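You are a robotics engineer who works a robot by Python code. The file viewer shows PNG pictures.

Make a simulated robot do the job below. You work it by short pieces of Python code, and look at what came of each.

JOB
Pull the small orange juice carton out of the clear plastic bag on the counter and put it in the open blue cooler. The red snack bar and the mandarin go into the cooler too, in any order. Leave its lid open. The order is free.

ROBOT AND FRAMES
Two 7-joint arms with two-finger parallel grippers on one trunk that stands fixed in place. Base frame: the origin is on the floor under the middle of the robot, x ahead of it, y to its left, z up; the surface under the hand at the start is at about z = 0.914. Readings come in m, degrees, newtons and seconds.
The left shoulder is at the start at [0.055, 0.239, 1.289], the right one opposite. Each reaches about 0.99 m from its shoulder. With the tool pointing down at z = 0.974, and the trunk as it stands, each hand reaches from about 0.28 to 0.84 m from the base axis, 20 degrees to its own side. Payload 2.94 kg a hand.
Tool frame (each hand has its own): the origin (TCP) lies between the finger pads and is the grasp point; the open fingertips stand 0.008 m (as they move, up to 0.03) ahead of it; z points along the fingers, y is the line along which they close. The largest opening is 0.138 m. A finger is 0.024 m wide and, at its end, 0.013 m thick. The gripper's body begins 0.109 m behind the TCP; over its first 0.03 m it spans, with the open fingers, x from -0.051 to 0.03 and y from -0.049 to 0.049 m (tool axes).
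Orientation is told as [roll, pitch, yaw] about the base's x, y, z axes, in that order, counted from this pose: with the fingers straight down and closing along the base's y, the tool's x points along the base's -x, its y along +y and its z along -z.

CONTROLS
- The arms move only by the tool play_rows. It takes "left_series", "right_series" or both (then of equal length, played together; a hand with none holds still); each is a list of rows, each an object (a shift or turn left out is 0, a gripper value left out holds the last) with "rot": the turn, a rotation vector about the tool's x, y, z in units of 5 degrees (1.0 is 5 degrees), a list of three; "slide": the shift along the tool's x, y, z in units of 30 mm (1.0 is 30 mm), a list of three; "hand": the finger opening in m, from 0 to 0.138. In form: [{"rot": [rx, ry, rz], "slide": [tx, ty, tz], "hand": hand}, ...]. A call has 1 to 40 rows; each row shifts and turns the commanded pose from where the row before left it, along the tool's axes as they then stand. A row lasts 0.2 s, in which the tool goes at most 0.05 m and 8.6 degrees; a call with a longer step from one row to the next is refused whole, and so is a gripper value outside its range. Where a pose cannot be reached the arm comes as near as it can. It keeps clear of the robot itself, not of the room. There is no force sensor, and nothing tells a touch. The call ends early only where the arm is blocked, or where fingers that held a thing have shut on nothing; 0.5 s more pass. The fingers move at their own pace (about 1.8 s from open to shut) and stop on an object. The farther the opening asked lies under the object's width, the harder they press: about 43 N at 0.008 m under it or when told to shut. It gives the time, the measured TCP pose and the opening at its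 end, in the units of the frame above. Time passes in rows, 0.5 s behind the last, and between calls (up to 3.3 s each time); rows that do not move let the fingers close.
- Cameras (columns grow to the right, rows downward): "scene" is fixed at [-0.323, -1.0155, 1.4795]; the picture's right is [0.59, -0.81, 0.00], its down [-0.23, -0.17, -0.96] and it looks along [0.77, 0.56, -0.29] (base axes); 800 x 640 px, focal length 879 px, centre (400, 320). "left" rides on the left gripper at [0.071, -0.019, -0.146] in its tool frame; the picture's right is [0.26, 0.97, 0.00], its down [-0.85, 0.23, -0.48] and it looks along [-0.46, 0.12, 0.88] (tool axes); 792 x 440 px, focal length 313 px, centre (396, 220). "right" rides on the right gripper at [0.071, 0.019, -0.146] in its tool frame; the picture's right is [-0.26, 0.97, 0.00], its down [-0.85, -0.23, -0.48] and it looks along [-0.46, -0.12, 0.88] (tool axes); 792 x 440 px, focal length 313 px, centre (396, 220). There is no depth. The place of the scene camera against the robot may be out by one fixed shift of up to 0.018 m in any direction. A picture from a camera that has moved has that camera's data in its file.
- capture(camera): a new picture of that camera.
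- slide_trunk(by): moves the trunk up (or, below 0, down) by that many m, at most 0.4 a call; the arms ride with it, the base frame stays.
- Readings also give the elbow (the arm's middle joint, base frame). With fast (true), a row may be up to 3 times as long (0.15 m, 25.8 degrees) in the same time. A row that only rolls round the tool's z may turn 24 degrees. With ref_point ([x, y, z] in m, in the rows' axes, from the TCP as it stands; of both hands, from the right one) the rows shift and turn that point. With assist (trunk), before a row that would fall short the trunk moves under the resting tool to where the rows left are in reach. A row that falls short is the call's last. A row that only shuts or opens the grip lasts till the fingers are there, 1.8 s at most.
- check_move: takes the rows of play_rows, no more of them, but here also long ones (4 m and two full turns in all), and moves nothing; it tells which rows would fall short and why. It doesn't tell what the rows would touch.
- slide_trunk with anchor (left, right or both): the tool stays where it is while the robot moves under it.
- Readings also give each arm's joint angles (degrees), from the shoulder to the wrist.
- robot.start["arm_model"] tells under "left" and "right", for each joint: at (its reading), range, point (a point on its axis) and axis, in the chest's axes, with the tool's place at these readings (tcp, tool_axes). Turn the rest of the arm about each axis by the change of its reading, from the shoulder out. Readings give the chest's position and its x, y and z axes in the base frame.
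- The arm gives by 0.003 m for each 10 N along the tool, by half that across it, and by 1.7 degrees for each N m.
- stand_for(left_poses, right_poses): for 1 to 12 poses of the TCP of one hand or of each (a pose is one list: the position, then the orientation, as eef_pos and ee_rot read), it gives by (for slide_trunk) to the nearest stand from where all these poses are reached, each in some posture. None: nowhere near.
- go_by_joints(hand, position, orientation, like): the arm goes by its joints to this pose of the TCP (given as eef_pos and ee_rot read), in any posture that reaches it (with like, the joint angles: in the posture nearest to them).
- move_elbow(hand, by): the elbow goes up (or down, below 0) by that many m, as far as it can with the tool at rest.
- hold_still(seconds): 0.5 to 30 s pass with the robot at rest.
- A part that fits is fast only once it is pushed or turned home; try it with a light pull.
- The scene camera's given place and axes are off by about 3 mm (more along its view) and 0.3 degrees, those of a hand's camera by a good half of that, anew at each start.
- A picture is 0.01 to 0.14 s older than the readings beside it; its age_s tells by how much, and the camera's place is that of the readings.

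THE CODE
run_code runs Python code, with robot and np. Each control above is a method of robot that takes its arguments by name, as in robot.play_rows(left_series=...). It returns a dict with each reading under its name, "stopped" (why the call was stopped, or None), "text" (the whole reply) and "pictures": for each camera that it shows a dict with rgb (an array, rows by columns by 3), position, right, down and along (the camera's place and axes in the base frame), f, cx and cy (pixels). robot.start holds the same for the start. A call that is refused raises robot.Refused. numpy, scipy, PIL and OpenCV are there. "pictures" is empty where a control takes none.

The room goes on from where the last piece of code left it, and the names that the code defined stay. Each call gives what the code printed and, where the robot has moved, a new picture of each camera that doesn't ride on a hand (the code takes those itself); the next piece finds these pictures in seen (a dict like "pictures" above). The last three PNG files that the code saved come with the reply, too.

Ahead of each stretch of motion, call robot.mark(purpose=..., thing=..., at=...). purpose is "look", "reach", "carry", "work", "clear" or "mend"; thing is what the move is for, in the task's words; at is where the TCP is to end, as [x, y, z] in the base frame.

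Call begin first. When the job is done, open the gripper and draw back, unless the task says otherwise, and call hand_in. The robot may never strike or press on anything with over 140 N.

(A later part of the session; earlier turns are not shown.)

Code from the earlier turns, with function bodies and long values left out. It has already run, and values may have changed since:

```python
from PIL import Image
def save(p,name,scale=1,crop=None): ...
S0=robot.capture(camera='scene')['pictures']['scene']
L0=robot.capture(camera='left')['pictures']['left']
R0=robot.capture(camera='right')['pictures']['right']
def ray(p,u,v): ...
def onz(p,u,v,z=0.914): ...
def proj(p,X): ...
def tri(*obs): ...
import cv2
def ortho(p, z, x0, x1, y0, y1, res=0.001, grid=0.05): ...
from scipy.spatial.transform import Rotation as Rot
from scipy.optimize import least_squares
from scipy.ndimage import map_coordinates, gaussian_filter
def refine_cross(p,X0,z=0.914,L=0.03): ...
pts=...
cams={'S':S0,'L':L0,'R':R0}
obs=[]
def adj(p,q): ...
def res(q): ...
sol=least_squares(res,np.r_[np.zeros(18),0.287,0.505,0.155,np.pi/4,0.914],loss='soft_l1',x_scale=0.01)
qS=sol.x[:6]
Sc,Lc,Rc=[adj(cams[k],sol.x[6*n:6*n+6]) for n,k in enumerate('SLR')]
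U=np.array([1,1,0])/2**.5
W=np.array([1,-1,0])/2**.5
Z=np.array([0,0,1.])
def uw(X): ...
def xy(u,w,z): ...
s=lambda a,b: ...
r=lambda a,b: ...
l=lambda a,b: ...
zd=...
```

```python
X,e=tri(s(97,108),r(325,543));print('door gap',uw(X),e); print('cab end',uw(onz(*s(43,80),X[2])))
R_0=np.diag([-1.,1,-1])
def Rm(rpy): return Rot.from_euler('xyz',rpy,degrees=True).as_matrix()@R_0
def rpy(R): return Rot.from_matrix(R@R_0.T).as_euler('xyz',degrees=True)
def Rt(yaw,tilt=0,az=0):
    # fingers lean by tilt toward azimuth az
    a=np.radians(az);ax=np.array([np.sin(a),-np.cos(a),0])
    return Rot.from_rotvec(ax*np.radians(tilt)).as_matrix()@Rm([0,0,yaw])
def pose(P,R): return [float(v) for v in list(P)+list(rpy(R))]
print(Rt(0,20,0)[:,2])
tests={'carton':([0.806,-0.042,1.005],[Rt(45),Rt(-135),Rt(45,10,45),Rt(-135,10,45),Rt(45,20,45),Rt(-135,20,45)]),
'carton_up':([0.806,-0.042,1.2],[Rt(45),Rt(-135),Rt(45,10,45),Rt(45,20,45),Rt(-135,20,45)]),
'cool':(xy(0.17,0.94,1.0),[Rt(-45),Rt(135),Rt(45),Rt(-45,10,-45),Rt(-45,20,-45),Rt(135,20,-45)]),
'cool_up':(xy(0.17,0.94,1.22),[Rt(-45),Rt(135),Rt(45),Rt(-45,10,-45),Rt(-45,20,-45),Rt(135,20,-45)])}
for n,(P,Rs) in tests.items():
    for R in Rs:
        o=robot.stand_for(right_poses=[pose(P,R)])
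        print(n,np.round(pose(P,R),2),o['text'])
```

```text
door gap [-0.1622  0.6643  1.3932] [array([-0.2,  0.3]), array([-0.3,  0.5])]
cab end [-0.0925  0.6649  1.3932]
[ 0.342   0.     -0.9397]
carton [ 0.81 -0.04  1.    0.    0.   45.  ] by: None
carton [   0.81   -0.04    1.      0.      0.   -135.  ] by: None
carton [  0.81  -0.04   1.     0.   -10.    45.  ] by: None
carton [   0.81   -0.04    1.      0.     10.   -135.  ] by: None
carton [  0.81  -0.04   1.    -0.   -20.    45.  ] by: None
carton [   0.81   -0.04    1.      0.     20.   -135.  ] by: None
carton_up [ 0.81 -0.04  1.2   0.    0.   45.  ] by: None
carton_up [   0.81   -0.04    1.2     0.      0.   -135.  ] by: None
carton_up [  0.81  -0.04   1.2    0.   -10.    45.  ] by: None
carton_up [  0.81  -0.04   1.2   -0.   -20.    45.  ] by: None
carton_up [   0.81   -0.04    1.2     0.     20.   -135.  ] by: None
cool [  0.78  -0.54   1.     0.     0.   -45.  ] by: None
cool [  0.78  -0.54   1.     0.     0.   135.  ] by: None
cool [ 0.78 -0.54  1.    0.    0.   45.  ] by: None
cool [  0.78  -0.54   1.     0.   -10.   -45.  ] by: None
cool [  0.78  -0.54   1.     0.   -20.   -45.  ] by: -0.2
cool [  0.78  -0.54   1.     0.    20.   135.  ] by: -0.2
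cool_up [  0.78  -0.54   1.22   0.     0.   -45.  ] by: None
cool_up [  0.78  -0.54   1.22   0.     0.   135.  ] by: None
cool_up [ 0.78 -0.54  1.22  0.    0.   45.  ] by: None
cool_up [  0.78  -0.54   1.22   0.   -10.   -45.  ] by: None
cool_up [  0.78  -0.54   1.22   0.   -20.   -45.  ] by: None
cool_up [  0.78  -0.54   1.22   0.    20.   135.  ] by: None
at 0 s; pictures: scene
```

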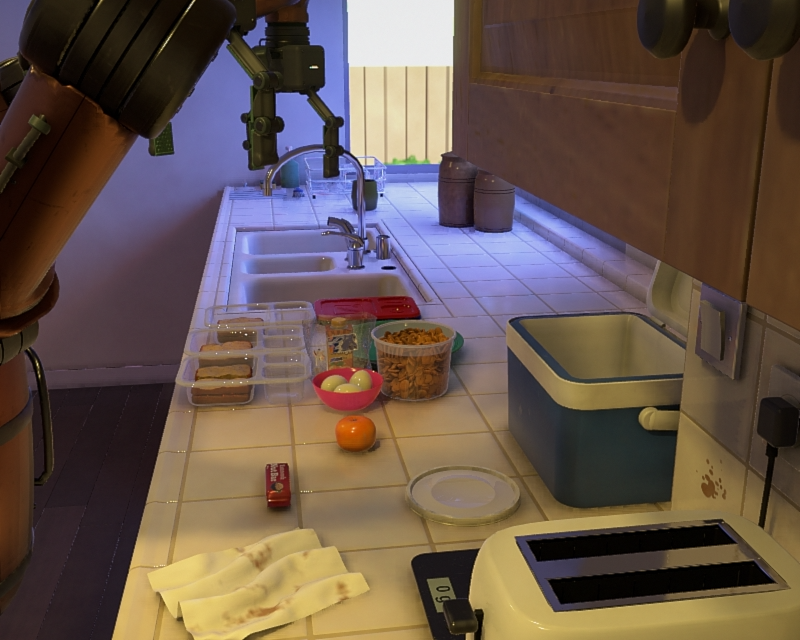

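```python
AM=robot.start['arm_model']
st=robot.start
def chest(o): return np.array(o['chest position']),np.array(o['chest axes']).T
def fk(h,q,ch=None):
    m=AM[h];cp,cR=ch if ch is not None else chest(st)
    R=np.eye(3);t=np.zeros(3);pts=[]
    for i in range(7):
        p=np.array(m['point'][i]);a=np.array(m['axis'][i]);a=a/np.linalg.norm(a)
        pts.append(cp+cR@(R@p+t))
        Ri=cv2.Rodrigues(a*np.radians(q[i]-m['at'][i]))[0]
        t=t+R@(p-Ri@p);R=R@Ri
    return cp+cR@(R@np.array(m['tcp'])+t),cR@R@np.array(m['tool_axes']).T,np.array(pts)
for h in('left','right'):
    P,R,pts_=fk(h,st[h+'_joint angles']);print(P,rpy(R),pts_)
def ik(h,P,R,q0,ch=None,reg=1e-5,margin=2):
    rg=np.array(AM[h]['range']);q0=np.clip(q0,rg[:,0]+margin+.01,rg[:,1]-margin-.01)
    def f(q):
        p,r_,_=fk(h,q,ch)
        return np.r_[p-P,0.2*Rot.from_matrix(r_@R.T).as_rotvec(),reg*(q-q0)]
    s_=least_squares(f,q0,bounds=(rg[:,0]+margin,rg[:,1]-margin),x_scale=30,max_nfev=80)
    return s_.x,np.linalg.norm(s_.fun[:6])
for e in (2,10,20,30,45):
    q=np.array(st['right_joint angles']);q[3]=e
    P,R,p_=fk('right',q);print(e,np.linalg.norm(p_[5]-p_[1]),np.linalg.norm(p_[5]-P))
def sf(h,P,R):
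    return robot.stand_for(**{h+'_poses':[pose(P,R)]})['by']
for h in('left','right'):
  for tilt in(0,5,10,15,20,25,30,40):
    az=15 if h=='right' else -20
    print(h,tilt,[sf(h,[0.806,-0.042,z],Rt(yaw,tilt,az)) for z in(1.005,1.15) for yaw in(45,-135)])
```

```text
[ 0.6379 -0.1039  1.3227] [-0.0025  0.0057  0.1398] [[ 0.0366  0.1744  1.258 ]
 [ 0.0564  0.2385  1.289 ]
 [ 0.1511  0.1954  1.3316]
 [ 0.3569  0.0676  1.4365]
 [ 0.4473  0.013   1.482 ]
 [ 0.6379 -0.1039  1.5798]
 [ 0.6378 -0.1039  1.5248]]
[ 0.2757 -0.3331  1.3927] [ 0.0277 -0.0126  0.0132] [[ 0.0366 -0.1755  1.258 ]
 [ 0.0437 -0.2491  1.2588]
 [ 0.0336 -0.3385  1.3261]
 [ 0.035  -0.5373  1.4998]
 [ 0.1254 -0.5048  1.563 ]
 [ 0.2756 -0.3332  1.6496]
 [ 0.2757 -0.3332  1.5947]]
2 0.7232354696219259 0.2569450681830458
10 0.7219551341698919 0.2569447110995514
20 0.7154433577946776 0.2569443877904191
30 0.7035236179409204 0.2569442397734118
45 0.6757179737555716 0.25694437232474654
left 0 [None, None, None, None]
left 5 [None, None, None, None]
left 10 [None, None, None, None]
left 15 [None, None, None, None]
left 20 [-0.2, -0.2, None, None]
left 25 [-0.2, -0.2, None, None]
left 30 [-0.2, -0.2, 0.0, 0.0]
left 40 [-0.3, -0.3, 0.0, 0.0]
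right 0 [None, None, None, None]
right 5 [None, None, None, None]
right 10 [None, None, None, None]
right 15 [None, None, None, None]
right 20 [-0.1, -0.1, None, None]
right 25 [0.0, 0.0, 0.0, 0.0]
right 30 [0.0, 0.0, 0.1, 0.1]
right 40 [-0.1, -0.1, 0.1, 0.0]
at 0 s; pictures: scene
```

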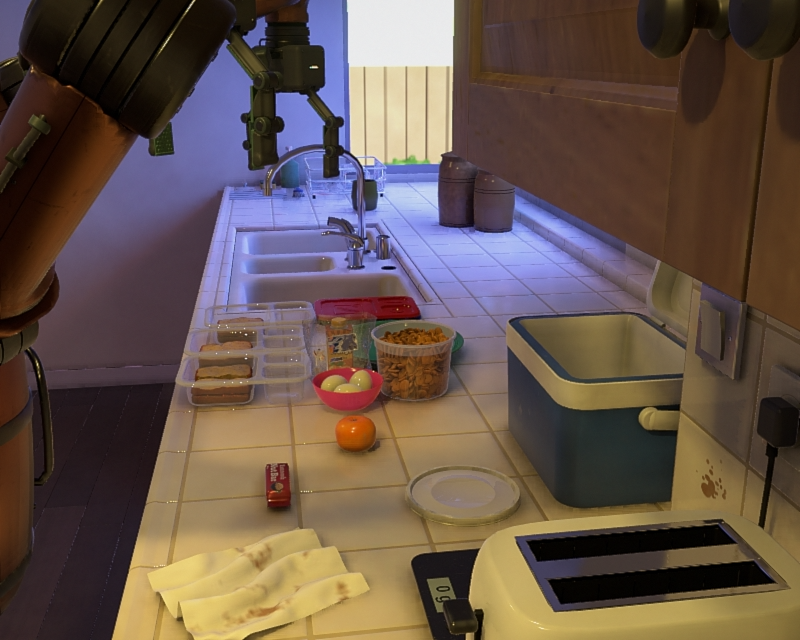

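```python
import time
t0=time.time()
sh=np.array([0.055,-0.239])
for az in(15,-25):
  for z in(0.85,0.95,1.0,1.1,1.2):
    out=[]
    for d in np.arange(0.64,0.76,0.01):
        P=np.r_[sh+d*np.array([np.cos(np.radians(az)),np.sin(np.radians(az))]),z]
        out.append(sf('right',P,Rt(az+180)))
    print(az,z,out)
print(time.time()-t0)
def rows_between(P0,R0_,P1,R1):
    return {'rot':list(np.degrees(Rot.from_matrix(R0_.T@R1).as_rotvec())/5),'slide':list(R0_.T@(np.array(P1)-P0)/0.03)}
Pr=np.array(st['right_eef_pos']);Rr=Rm(st['right_ee_rot'])
o=robot.check_move(right_series=[rows_between(Pr,Rr,[0.6,-0.25,1.05],Rt(0)),rows_between(np.array([0.6,-0.25,1.05]),Rt(0),[0.806,-0.042,1.005],Rt(45,10,45))])
print(o['text'],o.keys())
```

```text
15 0.85 [-0.1, -0.1, -0.1, -0.1, -0.1, -0.1, -0.1, None, None, None, None, None]
15 0.95 [0.0, 0.0, -0.4, -0.4, -0.1, -0.1, -0.1, None, None, None, None, None]
15 1.0 [0.0, 0.0, 0.0, 0.0, 0.0, None, None, None, None, None, None, None]
15 1.1 [0.1, 0.1, 0.0, 0.0, None, None, None, None, None, None, None, None]
15 1.2 [0.2, 0.1, 0.1, None, None, None, None, None, None, None, None, None]
-25 0.85 [-0.3, -0.3, -0.3, -0.3, -0.3, -0.3, -0.3, -0.3, -0.4, -0.4, -0.4, -0.4]
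-25 0.95 [-0.2, -0.2, -0.2, -0.2, -0.2, -0.2, -0.2, -0.2, -0.2, None, None, None]
-25 1.0 [-0.1, -0.1, -0.1, -0.1, -0.1, -0.1, -0.1, None, None, None, None, None]
-25 1.1 [0.0, 0.0, 0.0, 0.0, 0.0, None, None, None, None, None, None, None]
-25 1.2 [0.1, 0.1, 0.1, 0.1, None, None, None, None, None, None, None, None]
14.542476415634155
right hand would fall short: row 1, 2 (row 1: joint 1, 2 at its end (1 is at the shoulder); short by 0.089 m and 0.0 degrees; another posture of the arm reaches the last pose; with assist the robot looks for a place from which the rows are in reach) dict_keys(['stopped', 'text', 'right hand would fall short', 'pictures'])
at 0 s; pictures: scene
```

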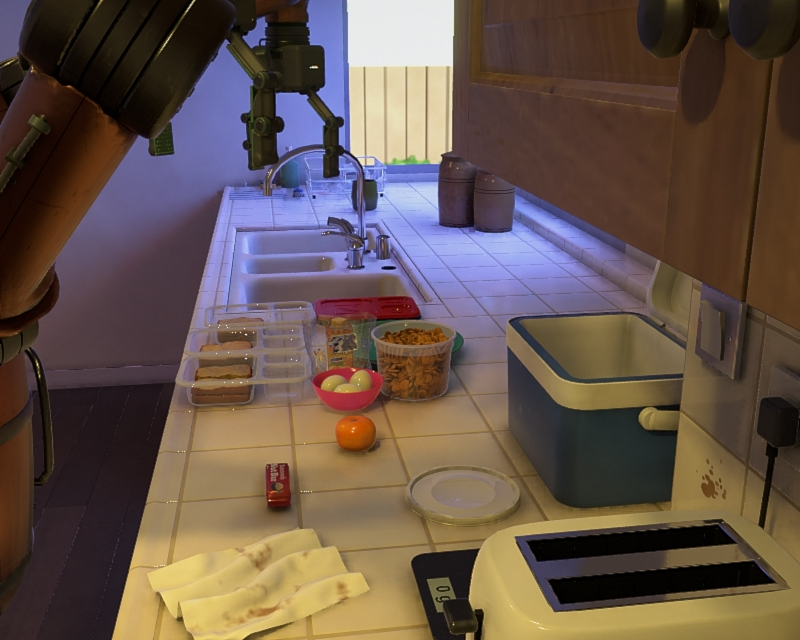

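```python
from PIL import ImageDraw
def show(p,name,crop,scale,pts=(),lines=(),gamma=1.0):
    a=(255*(p['rgb']/255.)**gamma).astype('u1')
    im=Image.fromarray(a).crop(crop);im=im.resize((int(im.width*scale),int(im.height*scale)),Image.LANCZOS)
    d=ImageDraw.Draw(im);f=lambda X:tuple((proj(p,X)-crop[:2])*scale)
    for X in pts:
        u,v=f(X);d.ellipse((u-3,v-3,u+3,v+3),outline=(0,255,255))
    for ln in lines: d.line([f(X) for X in ln],fill=(0,255,255))
    im.save(name)
Pl=np.array(st['left_eef_pos']);Rl=Rm(st['left_ee_rot'])
T=lambda x,y,z:Pl+Rl@[x,y,z]
box=lambda z:[T(-.051,-.049,z),T(.03,-.049,z),T(.03,.049,z),T(-.051,.049,z),T(-.051,-.049,z)]
show(Sc,'s.png',(200,0,380,200),6,[T(0,0,0),T(0,.069,.008),T(0,-.069,.008),T(.071,-.019,-.146),T(0,0,-.2)],[box(-.109),box(-.139)],0.6)
show(Sc,'s2.png',(0,0,400,640),2.2,list(fk('right',st['right_joint angles'])[2]),[],0.6)
rng=np.random.default_rng(0)
def allik(h,P,R,n=25,ch=None):
    rg=np.array(AM[h]['range']);out=[]
    for i in range(n):
        q,e=ik(h,np.array(P),R,rng.uniform(rg[:,0],rg[:,1]),ch,reg=1e-6)
        out.append((e,q))
    out.sort(key=lambda t:(t[0]>0.001,t[1][0] if t[0]<=0.001 else t[0]))
    return out
for n,P,R in(('bar45',[.448,-.234,.93],Rt(45)),('bar-135',[.448,-.234,.93],Rt(-135)),('carton',[.806,-.042,1.005],Rt(45,15,45)),('cool',xy(.12,.96,.95),Rt(135,18,-45))):
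    print(n)
    o=allik('right',P,R,16)
    for e,q in o:
        if e<0.001 or e==o[0][0]: print(round(e,4),np.round(q),fk('right',q)[2][3])
```

```text
bar45
0.0 [  39.   57.  -41.  133.   71. -105.   27.] [ 0.2534 -0.5251  1.1096]
0.0 [  40.   57.  -41.  133.   71. -104.   27.] [ 0.2544 -0.5271  1.1147]
0.0 [  59.   67.  -61.  112.  -99.   85. -169.] [ 0.2862 -0.5395  1.2208]
0.0 [  62.   68.  -65.  112.  -98.   83. -168.] [ 0.2888 -0.5392  1.2331]
0.0 [ 65.  71. -73. 134.  78. -80.  33.] [ 0.2828 -0.5456  1.253 ]
bar-135
0.0 [  34.   50.  -33.  133.   67. -113. -156.] [ 0.2439 -0.5016  1.0634]
0.0 [  36.   50.  -26.  112. -116.  111.    3.] [ 0.2557 -0.5017  1.0757]
0.0 [  47.   61.  -43.  112. -106.   97.    9.] [ 0.2721 -0.5318  1.1531]
0.0 [  49.   63.  -48.  112. -104.   94.    9.] [ 0.2758 -0.5353  1.1708]
0.0 [  53.   67.  -59.  134.   76.  -90. -149.] [ 0.2713 -0.5461  1.1976]
0.0 [  89.   70. -100.  112.  -88.   64.   13.] [ 0.3115 -0.5148  1.339 ]
0.0 [ 115.   61. -137.  112.  -73.   41.    8.] [ 0.3346 -0.442   1.4412]
0.0 [ 115.   61. -137.  112.  -73.   41.    8.] [ 0.3347 -0.4415  1.4417]
carton
0.0 [ 87.  21. -66.  46.  83. -77.  -4.] [ 0.434  -0.2413  1.2495]
0.0 [ 88. -10.  79.  42. 129.  88. 124.] [ 0.4041 -0.1089  1.2123]
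0.0 [ 88.  22. -71.  46.  88. -74.  -4.] [ 0.4347 -0.2427  1.2609]
0.0 [ 90.  17. -70.  14. -86.  75. 148.] [ 0.4331 -0.2087  1.2595]
0.0 [ 93.  23. -84.  46. 101. -69.  -5.] [ 0.435  -0.2395  1.2875]
0.0 [ 98.  22. -96.  44. 113. -64.  -7.] [ 0.4336 -0.2284  1.31  ]
0.0 [  99.   18. -136.   23.  -19.   64.  145.] [ 0.4335 -0.2134  1.2977]
0.0 [103.  -9. 124.  46.  93.  74. 116.] [ 0.4013 -0.0867  1.2844]
0.0 [107.  -6. 138.  45.  80.  69. 117.] [ 0.4045 -0.0963  1.309 ]
cool
0.0 [  62.   43.  -27.   39.   41.  -82. -137.] [ 0.3676 -0.4318  1.1691]
0.0 [  64.   49.  -45.   43.   57.  -78. -132.] [ 0.3593 -0.4544  1.1908]
0.0 [ 69.  25.  70.  41. 134.  81.   1.] [ 0.3994 -0.3593  1.164 ]
0.0 [  71.   49.  -46.   16. -117.   71.   25.] [ 0.3747 -0.4428  1.23  ]
0.0 [  73.   50.  -58.   15. -105.   69.   25.] [ 0.376  -0.4417  1.2341]
0.0 [ 75.  51. -77.  15. -88.  67.  25.] [ 0.377  -0.4409  1.2388]
0.0 [  78.   56.  -89.   46.   90.  -63. -126.] [ 0.3625 -0.4651  1.2617]
0.0 [ 84.  23. 110.  46.  96.  66.  -9.] [ 0.4241 -0.3204  1.2304]
0.0 [ 94.  32. 143.  43.  59.  52.  -4.] [ 0.4187 -0.3514  1.2949]
at 0 s; pictures: s.png, s2.png
```

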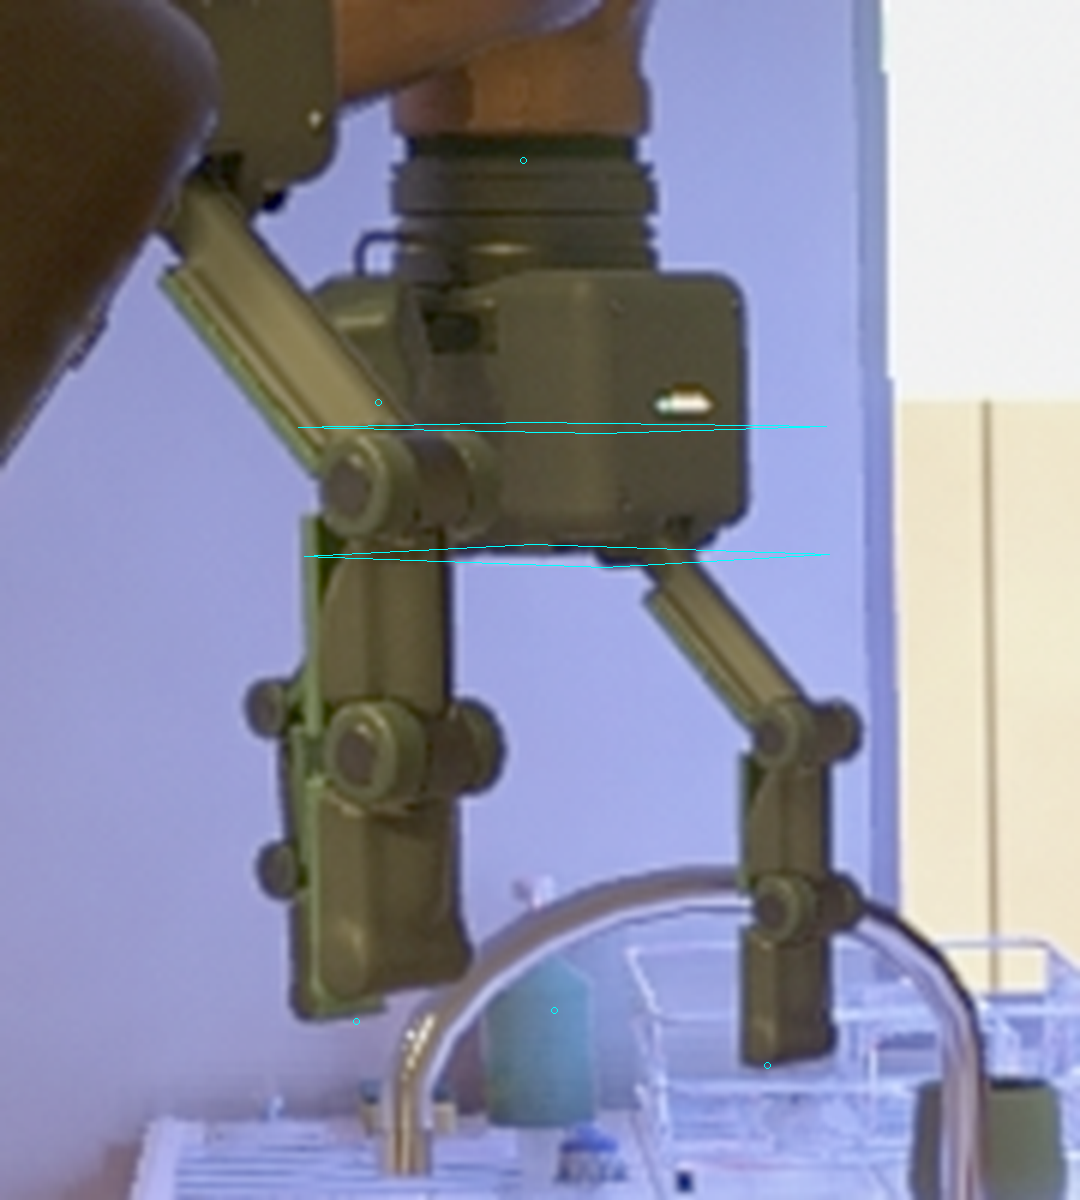

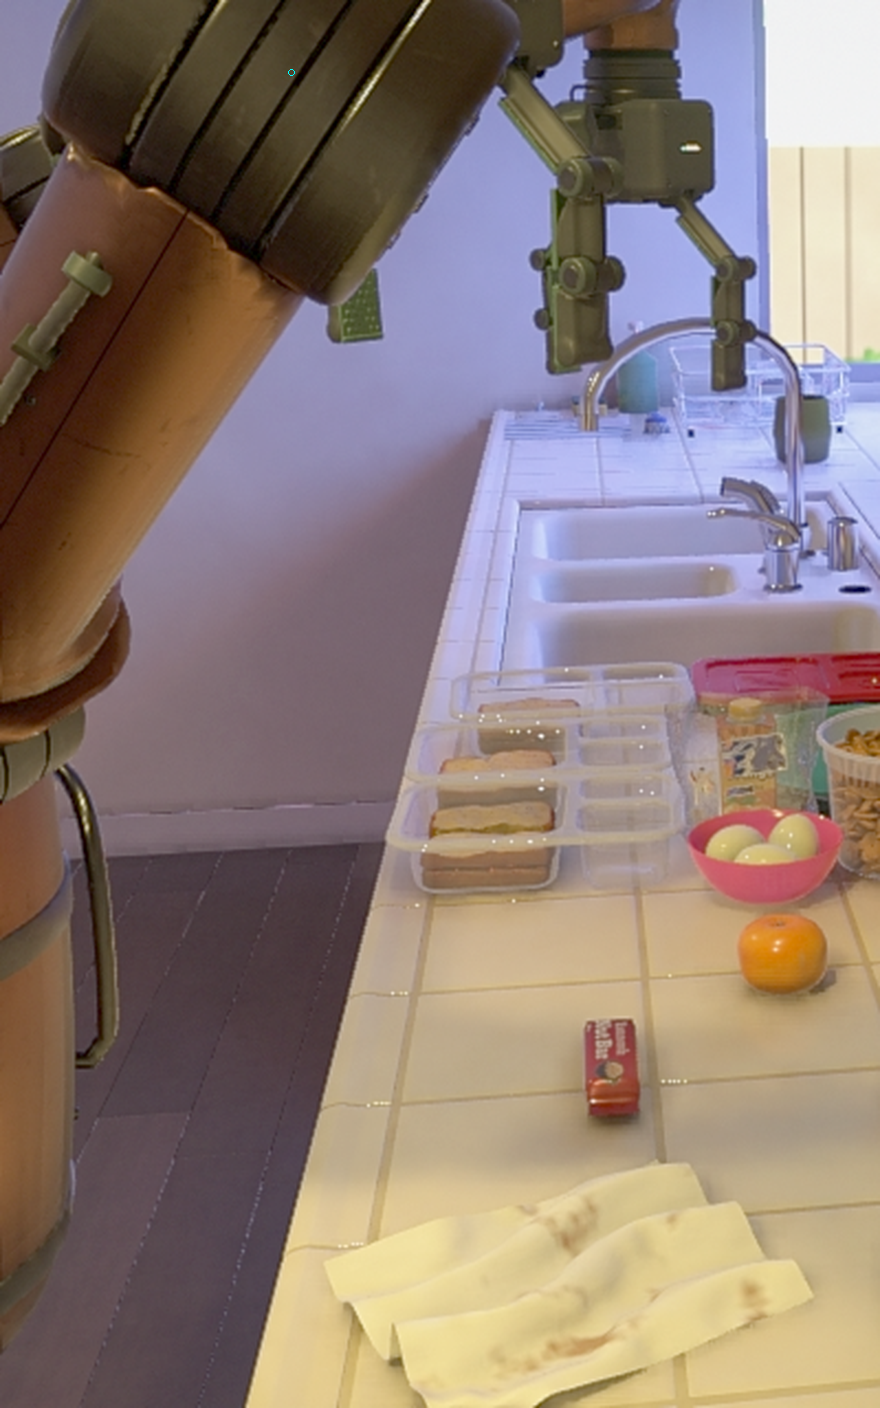

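```python
def maxw(u,z,R,q0,h='right',w0=0.86):
    q=np.array(q0,float);best=None
    for w in np.arange(w0,1.1,0.005):
        q,e=ik(h,xy(u,w,z),R,q)
        if e>0.0005: break
        best=(round(w,3),np.round(q))
    return best
qa=[75,51,-77,40,-88,67,25];qb=[78,56,-89,66,90,-63,-126]
for u in(0.11,0.17,0.24):
    for tilt in(18,26):
        print(u,tilt,maxw(u,0.965,Rt(135,tilt,-45),qa),maxw(u,0.965,Rt(135,tilt,-45),qb))
show(Rc,'r.png',(420,130,520,270),8);show(Sc,'s.png',(250,400,390,520),8)
```

```text
0.11 18 (np.float64(0.97), array([ 77.,  49., -76.,   8., -88.,  68.,  20.])) (np.float64(0.985), array([  78.,   46.,  -83.,   21.,   91.,  -67., -142.]))
0.11 26 (np.float64(1.005), array([  75.,   46.,  -23.,    4., -141.,   61.,   18.])) (np.float64(1.015), array([  77.,   48.,  -85.,   28.,   86.,  -59., -135.]))
0.17 18 (np.float64(0.945), array([ 79.,  45., -77.,   9., -90.,  69.,  26.])) (np.float64(0.96), array([  80.,   43.,  -86.,   25.,   91.,  -67., -134.]))
0.17 26 (np.float64(0.98), array([  77.,   42.,  -43.,    4., -126.,   62.,   25.])) (np.float64(0.99), array([  79.,   45.,  -86.,   29.,   83.,  -60., -129.]))
0.24 18 (np.float64(0.91), array([ 82.,  37., -78.,   4., -91.,  70.,  30.])) (np.float64(0.925), array([  83.,   35.,  -87.,   21.,   90.,  -69., -131.]))
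0.24 26 (np.float64(0.94), array([ 81.,  38., -77.,   8., -98.,  62.,  35.])) (np.float64(0.955), array([  81.,   37.,  -89.,   26.,   83.,  -62., -124.]))
at 0 s; pictures: r.png, s.png
```

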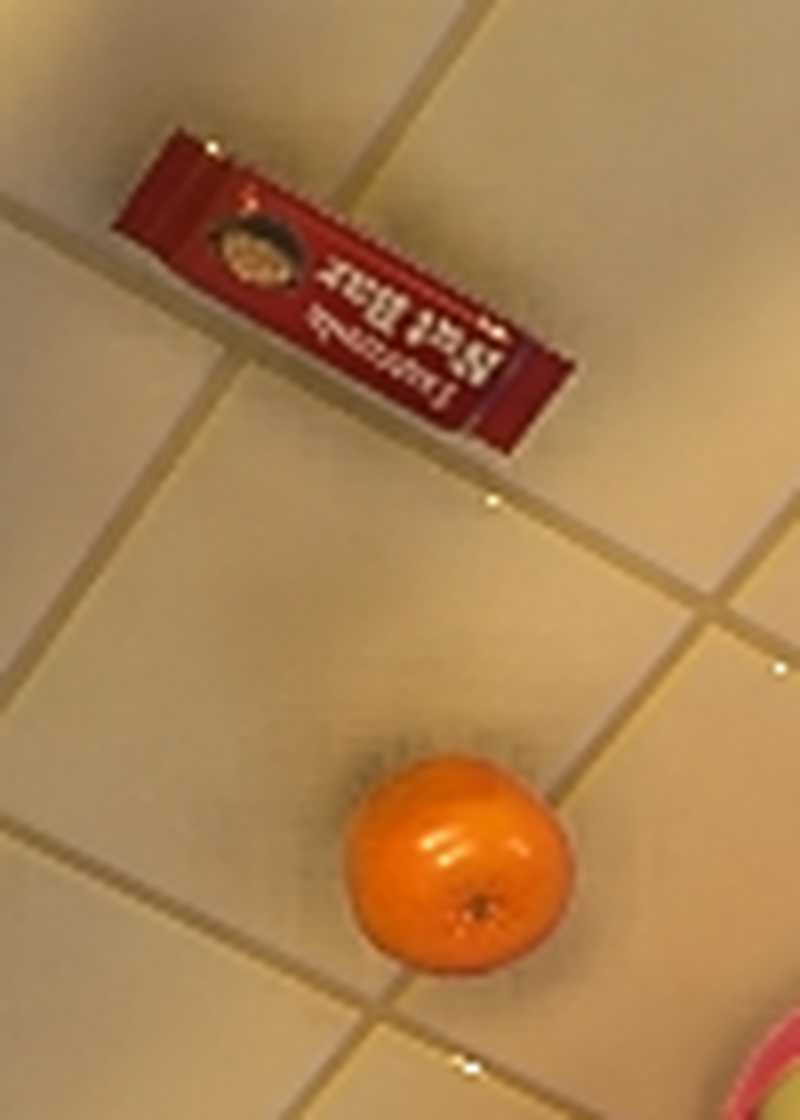

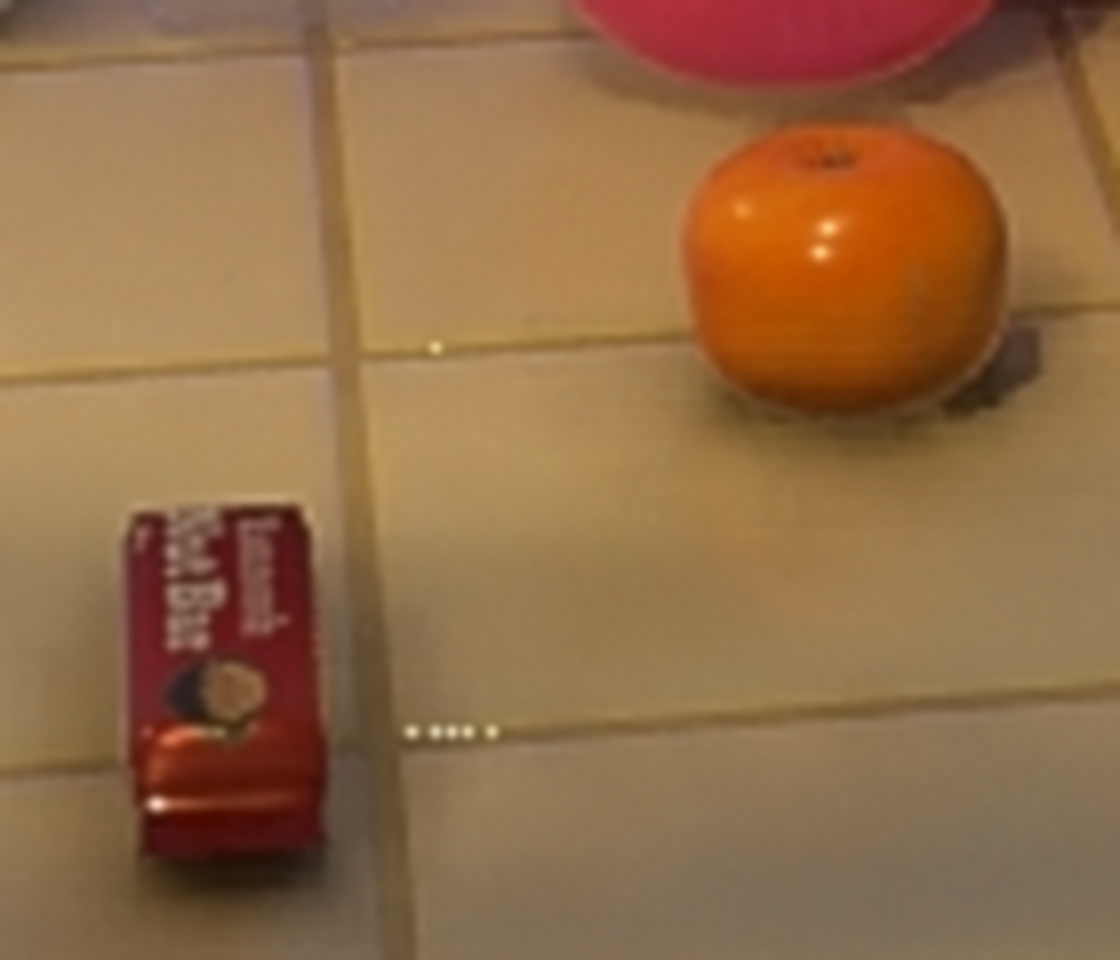

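```python
r8=lambda a,b:(Rc,420+a/8,130+b/8);s8=lambda a,b:(Sc,250+a/8,400+b/8)
print('logo',tri(r8(257,250),s8(216,692)));print(tri(r8(180,125),s8(142,853)),tri(r8(112,228),s8(326,848)))
C=np.array([onz(*r8(*c),0.922) for c in((180,125),(112,228),(508,456),(578,365))]);print(C,C.mean(0),uw(C.mean(0)))
a=(C[2]+C[3]-C[0]-C[1])/2;print('len',np.linalg.norm(a),np.degrees(np.arctan2(a[1],a[0])),'wid',np.linalg.norm(C[0]-C[1]))
for z in(0.92,0.93,0.94,0.95): print(z,uw(onz(*l(535,810),z)),uw(onz(*l(50,355),z)))
for z in(0.85,0.95,1.05,1.15,1.25,1.35):
    out=[sf('right',[x,-0.3,z],Rt(180,90,0)) for x in np.arange(0.96,1.2,0.015)]
    print(z,out)
# toaster
print('toaster',uw(tri((Rc,134,161),(Sc,515,538))[0]),uw(tri((Rc,118,251),(Sc,722,519))[0]))
```

```text
logo (array([ 0.4216, -0.2556,  0.9362]), [array([ 0.1, -0.1]), array([ 0.2, -0.1])])
(array([ 0.3902, -0.2676,  0.924 ]), [array([-0.1,  0.3]), array([-0.4,  0. ])]) (array([ 0.4116, -0.2888,  0.9224]), [array([0., 0.]), array([-0. , -0.1])])
[[ 0.3904 -0.2671  0.922 ]
 [ 0.4117 -0.2887  0.922 ]
 [ 0.5    -0.2003  0.922 ]
 [ 0.4793 -0.1794  0.922 ]] [ 0.4454 -0.2339  0.922 ] [0.1496 0.4803 0.922 ]
len 0.1249501528701113 44.83579530416678 wid 0.030381433463781235
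0.92 [0.2854 1.0542 0.92  ] [0.0514 1.0542 0.92  ]
0.93 [0.2859 1.0439 0.93  ] [0.0562 1.0439 0.93  ]
0.94 [0.2864 1.0335 0.94  ] [0.0609 1.0335 0.94  ]
0.95 [0.2869 1.0232 0.95  ] [0.0657 1.0232 0.95  ]
code7:27: UserWarning: Gimbal lock detected. Setting third angle to zero since it is not possible to uniquely determine all angles.
  return robot.stand_for(**{h+'_poses':[pose(P,R)]})['by']
0.85 [-0.3, -0.4, -0.4, -0.4, -0.4, -0.4, -0.4, -0.4, -0.4, -0.4, -0.4, -0.4, None, None, None, None]
0.95 [-0.3, -0.3, -0.4, -0.4, -0.4, -0.4, -0.4, -0.4, -0.4, -0.4, -0.4, -0.4, None, None, None, None]
1.05 [-0.3, -0.4, -0.4, -0.4, -0.4, -0.4, -0.4, -0.4, -0.4, -0.4, None, None, None, None, None, None]
1.15 [-0.3, -0.3, -0.3, -0.3, -0.3, -0.3, -0.3, None, None, None, None, None, None, None, None, None]
1.25 [-0.2, -0.2, -0.2, -0.2, None, None, None, None, None, None, None, None, None, None, None, None]
1.35 [0.0, 0.0, None, None, None, None, None, None, None, None, None, None, None, None, None, None]
toaster [-0.3301  0.6718  1.1052] [-0.3305  0.8522  1.1052]
at 0 s; pictures: scene
```

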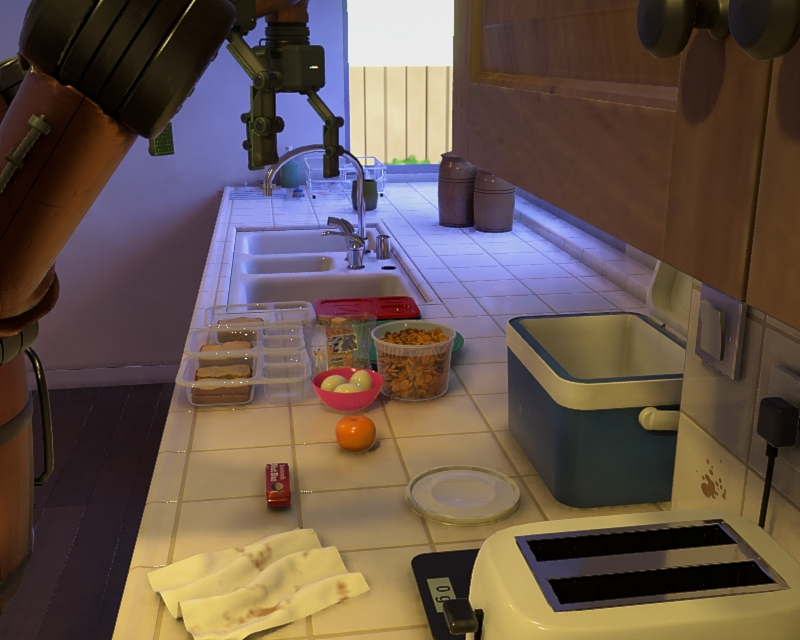

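```python
show(Rc,'r.png',(360,0,620,130),5,gamma=0.5)
show(Sc,'s.png',(0,280,200,640),3.5,gamma=0.45,lines=[[np.array([x,y,z]) for z in(0.5,1.2)] for x,y in((0.15,-0.15),(0.3,0))])
for z in(0.2,0.4,0.6,0.8): print(z,onz(Rc,465,43,z),onz(Rc,523,2,z))
```

```text
0.2 [ 0.2522 -0.0576  0.2   ] [0.1806 0.16   0.2   ]
0.4 [ 0.245  -0.0959  0.4   ] [0.1841 0.0892 0.4   ]
0.6 [ 0.2378 -0.1342  0.6   ] [0.1877 0.0183 0.6   ]
0.8 [ 0.2307 -0.1725  0.8   ] [ 0.1912 -0.0526  0.8   ]
at 0 s; pictures: r.png, s.png
```

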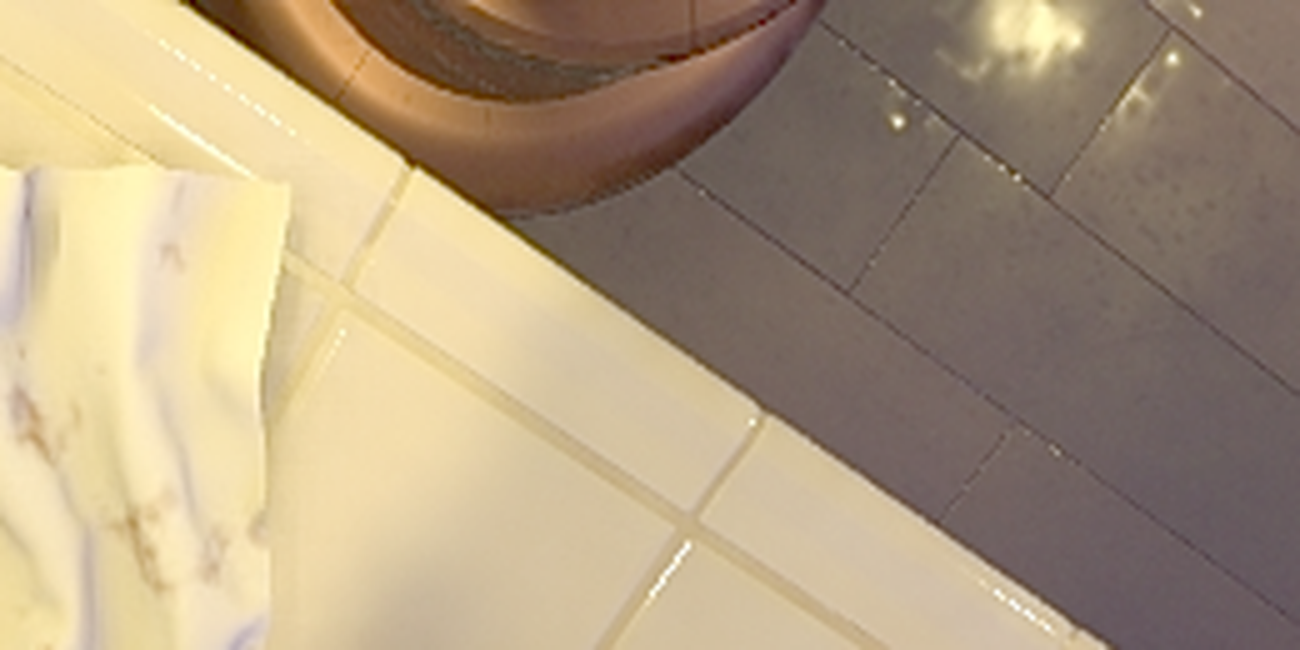

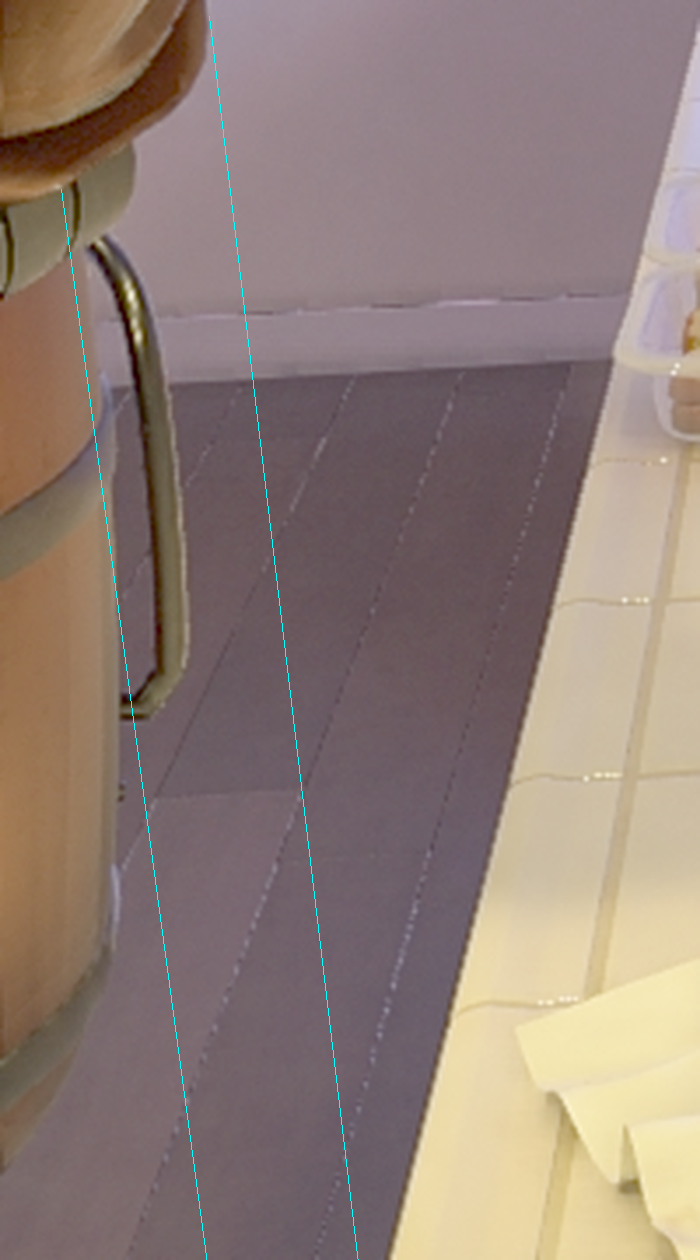

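```python
robot.mark(purpose='reach',thing='red snack bar',at=[0.44,-0.24,0.948])
def rep(o):
    global cur
    cur=o;print(o['text'])
    return o
rep(robot.slide_trunk(by=-0.13))
ch=chest(cur)
def maxw(u,z,R,q0,h='right',w0=0.86):
    q=np.array(q0,float);best=None
    for w in np.arange(w0,1.1,0.005):
        q,e=ik(h,xy(u,w,z),R,q,chest(cur))
        if e>0.0005: break
        best=(round(float(w),3),np.round(q))
    return best
for u in(0.11,0.17,0.24):
    for tilt in(15,22):
        print(u,tilt,maxw(u,0.965,Rt(135,tilt,-45),qa),maxw(u,1.15,Rt(135,tilt,-45),qa))
```

```text
time: 2.3
left_eef_pos: [0.6361, -0.1027, 1.1938]
left_ee_rot: [0.2, 0.1, 0.1]
left_opening: 0.1377
left_joint angles: [120.5, 14.7, -54.9, 48.8, 96.9, -115.5, 65.4]
left_elbow: [0.4196, 0.1378, 1.2998]
right_eef_pos: [0.2742, -0.333, 1.2619]
right_ee_rot: [0.1, 0.1, 0.0]
right_opening: 0.1379
right_joint angles: [33.7, 124.9, 16.8, 107.4, -39.3, 115.2, -143.0]
right_elbow: [0.0601, -0.5516, 1.3505]
trunk travel left (down, up): [-0.299, 0.435]
chest position: [0.0431, 0.0001, 1.1291]
chest axes: [[0.9925, 0.0, -0.1219], [0.0001, 1.0, 0.0003], [0.1219, -0.0003, 0.9925]]
0.11 15 (0.985, array([  91.,   53.,  -40.,    4., -126.,   82.,   14.])) (0.94, array([110.,  56., -77.,   5., -99.,  96.,  15.]))
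0.11 22 (1.015, array([  91.,   53.,  -61.,    4., -106.,   74.,   15.])) (0.975, array([ 108.,   56.,  -44.,    4., -133.,   90.,   14.]))
0.17 15 (0.96, array([ 93.,  51., -76.,   8., -92.,  82.,  22.])) (0.915, array([110.,  53., -79.,   8., -97.,  97.,  22.]))
0.17 22 (0.995, array([  90.,   47.,   -7.,    6., -162.,   77.,   19.])) (0.95, array([ 110.,   51.,  -77.,    5., -102.,   89.,   20.]))
0.24 15 (0.93, array([  93.,   42.,  -13.,    5., -156.,   85.,   25.])) (0.88, array([112.,  45., -81.,   4., -95.,  97.,  26.]))
0.24 22 (0.96, array([  94.,   42.,  -33.,    4., -139.,   77.,   26.])) (0.915, array([ 111.,   45.,  -60.,    4., -119.,   91.,   25.]))
at 2 s; pictures: scene
```

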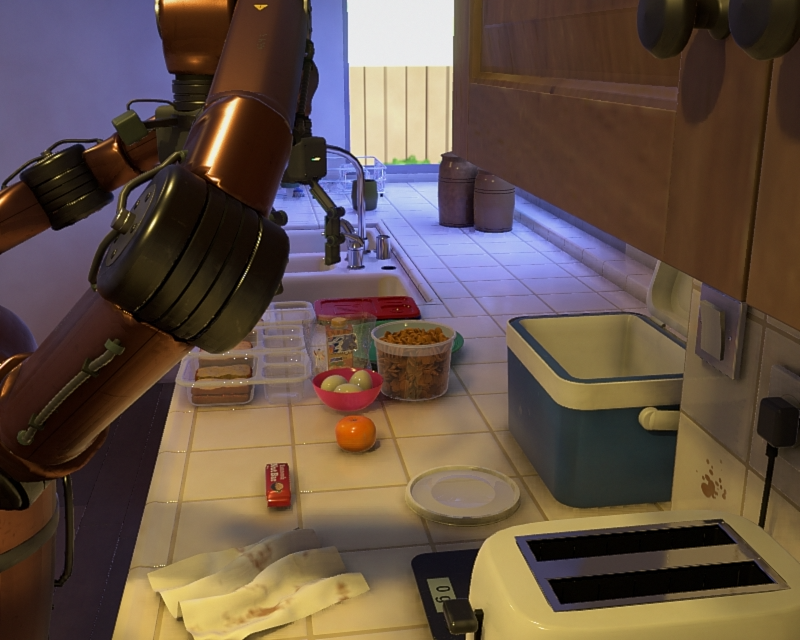

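```python
qL=sol.x[6:12];qR=sol.x[12:18]
def cap(c):
    p=robot.capture(camera=c)['pictures'][c]
    if c=='scene': return adj(p,qS)
    p0,q=(L0,qL) if c=='left' else (R0,qR)
    M0=np.array([p0['right'],p0['down'],p0['along']]).T;M=np.array([p['right'],p['down'],p['along']]).T
    return adj(p,np.r_[M@M0.T@q[:3],M@M0.T@q[3:]])
L1=cap('left');R1=cap('right')
c=proj(L1,[0.806,-0.0423,1.0]).astype(int);print(c)
show(L1,'l.png',(c[0]-65,c[1]-65,c[0]+65,c[1]+65),9,[[0.806,-0.0423,1.0354]],gamma=0.8)
save(R1,'r.png',2)
def now(h): return np.array(cur[h+'_eef_pos']),Rm(cur[h+'_ee_rot'])
q0=np.array(cur['right_joint angles']);print(fk('right',q0,ch)[0])
Rbar=Rt(-135,15,45);Pbar=np.array([0.4454,-0.2339,0.925])-0.023*Rbar[:,2]
Ppre=Pbar-0.09*Rbar[:,2];print(Pbar,Ppre)
for like in([60,80,-40,112,-100,90,10],[80,80,-70,112,-100,90,10],[100,75,-100,112,-90,70,10]):
    q,e=ik('right',Ppre,Rbar,np.array(like,float),ch);print(np.round(q),e,uw(fk('right',q,ch)[2][3]))
    for t in np.linspace(0,1,6):
        P,R,pp=fk('right',q0+(q-q0)*t,ch);print('   ',uw(P),np.round(rpy(R)),uw(pp[3]),uw(pp[5]))
P,R=now('right')
print(robot.check_move(right_series=[rows_between(P,R,Ppre,Rbar)])['text'])
```

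```text
[406 266]
[ 0.2732 -0.3318  1.2633]
[ 0.4412 -0.2381  0.9472] [ 0.4247 -0.2546  1.0341]
[ 60.  89. -27. 125. -74.  90.   9.] 1.3398647071778423e-06 [-0.2676  0.5712  1.1863]
    [-0.0414  0.4278  1.2633] [ 0. -0.  0.] [-0.3472  0.4308  1.3506] [-0.0418  0.4277  1.5203]
    [-0.0252  0.4641  1.2172] [  4.  -1. -31.] [-0.3519  0.4612  1.313 ] [-0.0422  0.4646  1.4736]
    [0.0005 0.489  1.1686] [  7.   2. -59.] [-0.3458  0.4916  1.2761] [-0.0302  0.4896  1.4237]
    [0.0351 0.5007 1.1204] [  7.   6. -86.] [-0.3292  0.5209  1.2417] [-0.0078  0.5009  1.3737]
    [0.0762 0.4979 1.0749] [   5.   11. -111.] [-0.3027  0.5479  1.2113] [0.0217 0.4977 1.326 ]
    [0.1203 0.4803 1.0341] [   0.   15. -135.] [-0.2676  0.5712  1.1863] [0.0538 0.4803 1.2823]
[ 85.  98. -58. 126. -70.  79.   5.] 1.7653753442481106e-06 [-0.2855  0.548   1.248 ]
    [-0.0414  0.4278  1.2633] [ 0. -0.  0.] [-0.3472  0.4308  1.3506] [-0.0418  0.4277  1.5203]
    [-0.0222  0.4652  1.2178] [  5.  -1. -32.] [-0.3566  0.4521  1.3185] [-0.0444  0.4662  1.4738]
    [0.0065 0.4909 1.1697] [  8.   3. -61.] [-0.3539  0.4767  1.2895] [-0.0326  0.4925  1.4236]
    [0.043  0.5019 1.1216] [  8.   8. -87.] [-0.3399  0.5024  1.2666] [-0.0085  0.5037  1.3733]
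    [0.0829 0.4977 1.0761] [   5.   13. -112.] [-0.3163  0.527   1.2523] [0.0226 0.4991 1.3258]
    [0.1203 0.4803 1.0341] [   0.   15. -135.] [-0.2855  0.548   1.248 ] [0.0538 0.4803 1.2823]
[111. 100. -89. 127. -68.  74.   3.] 1.1823999137505336e-06 [-0.2896  0.5344  1.2787]
    [-0.0414  0.4278  1.2633] [ 0. -0.  0.] [-0.3472  0.4308  1.3506] [-0.0418  0.4277  1.5203]
    [-0.0223  0.4685  1.2173] [  6.  -1. -33.] [-0.3613  0.4487  1.3168] [-0.0499  0.4714  1.4727]
    [0.0092 0.495  1.168 ] [ 10.   4. -61.] [-0.3594  0.4726  1.2882] [-0.0381  0.501   1.4205]
    [0.0495 0.5039 1.1196] [  9.  10. -87.] [-0.3436  0.498   1.2703] [-0.0101  0.5115  1.3694]
    [0.0899 0.4967 1.0746] [   5.   14. -112.] [-0.3184  0.5201  1.2668] [0.0245 0.5028 1.323 ]
    [0.1203 0.4803 1.0341] [   0.   15. -135.] [-0.2896  0.5344  1.2787] [0.0538 0.4803 1.2823]
every row is in reach
at 2 s; pictures: scene, l.png, r.png
```

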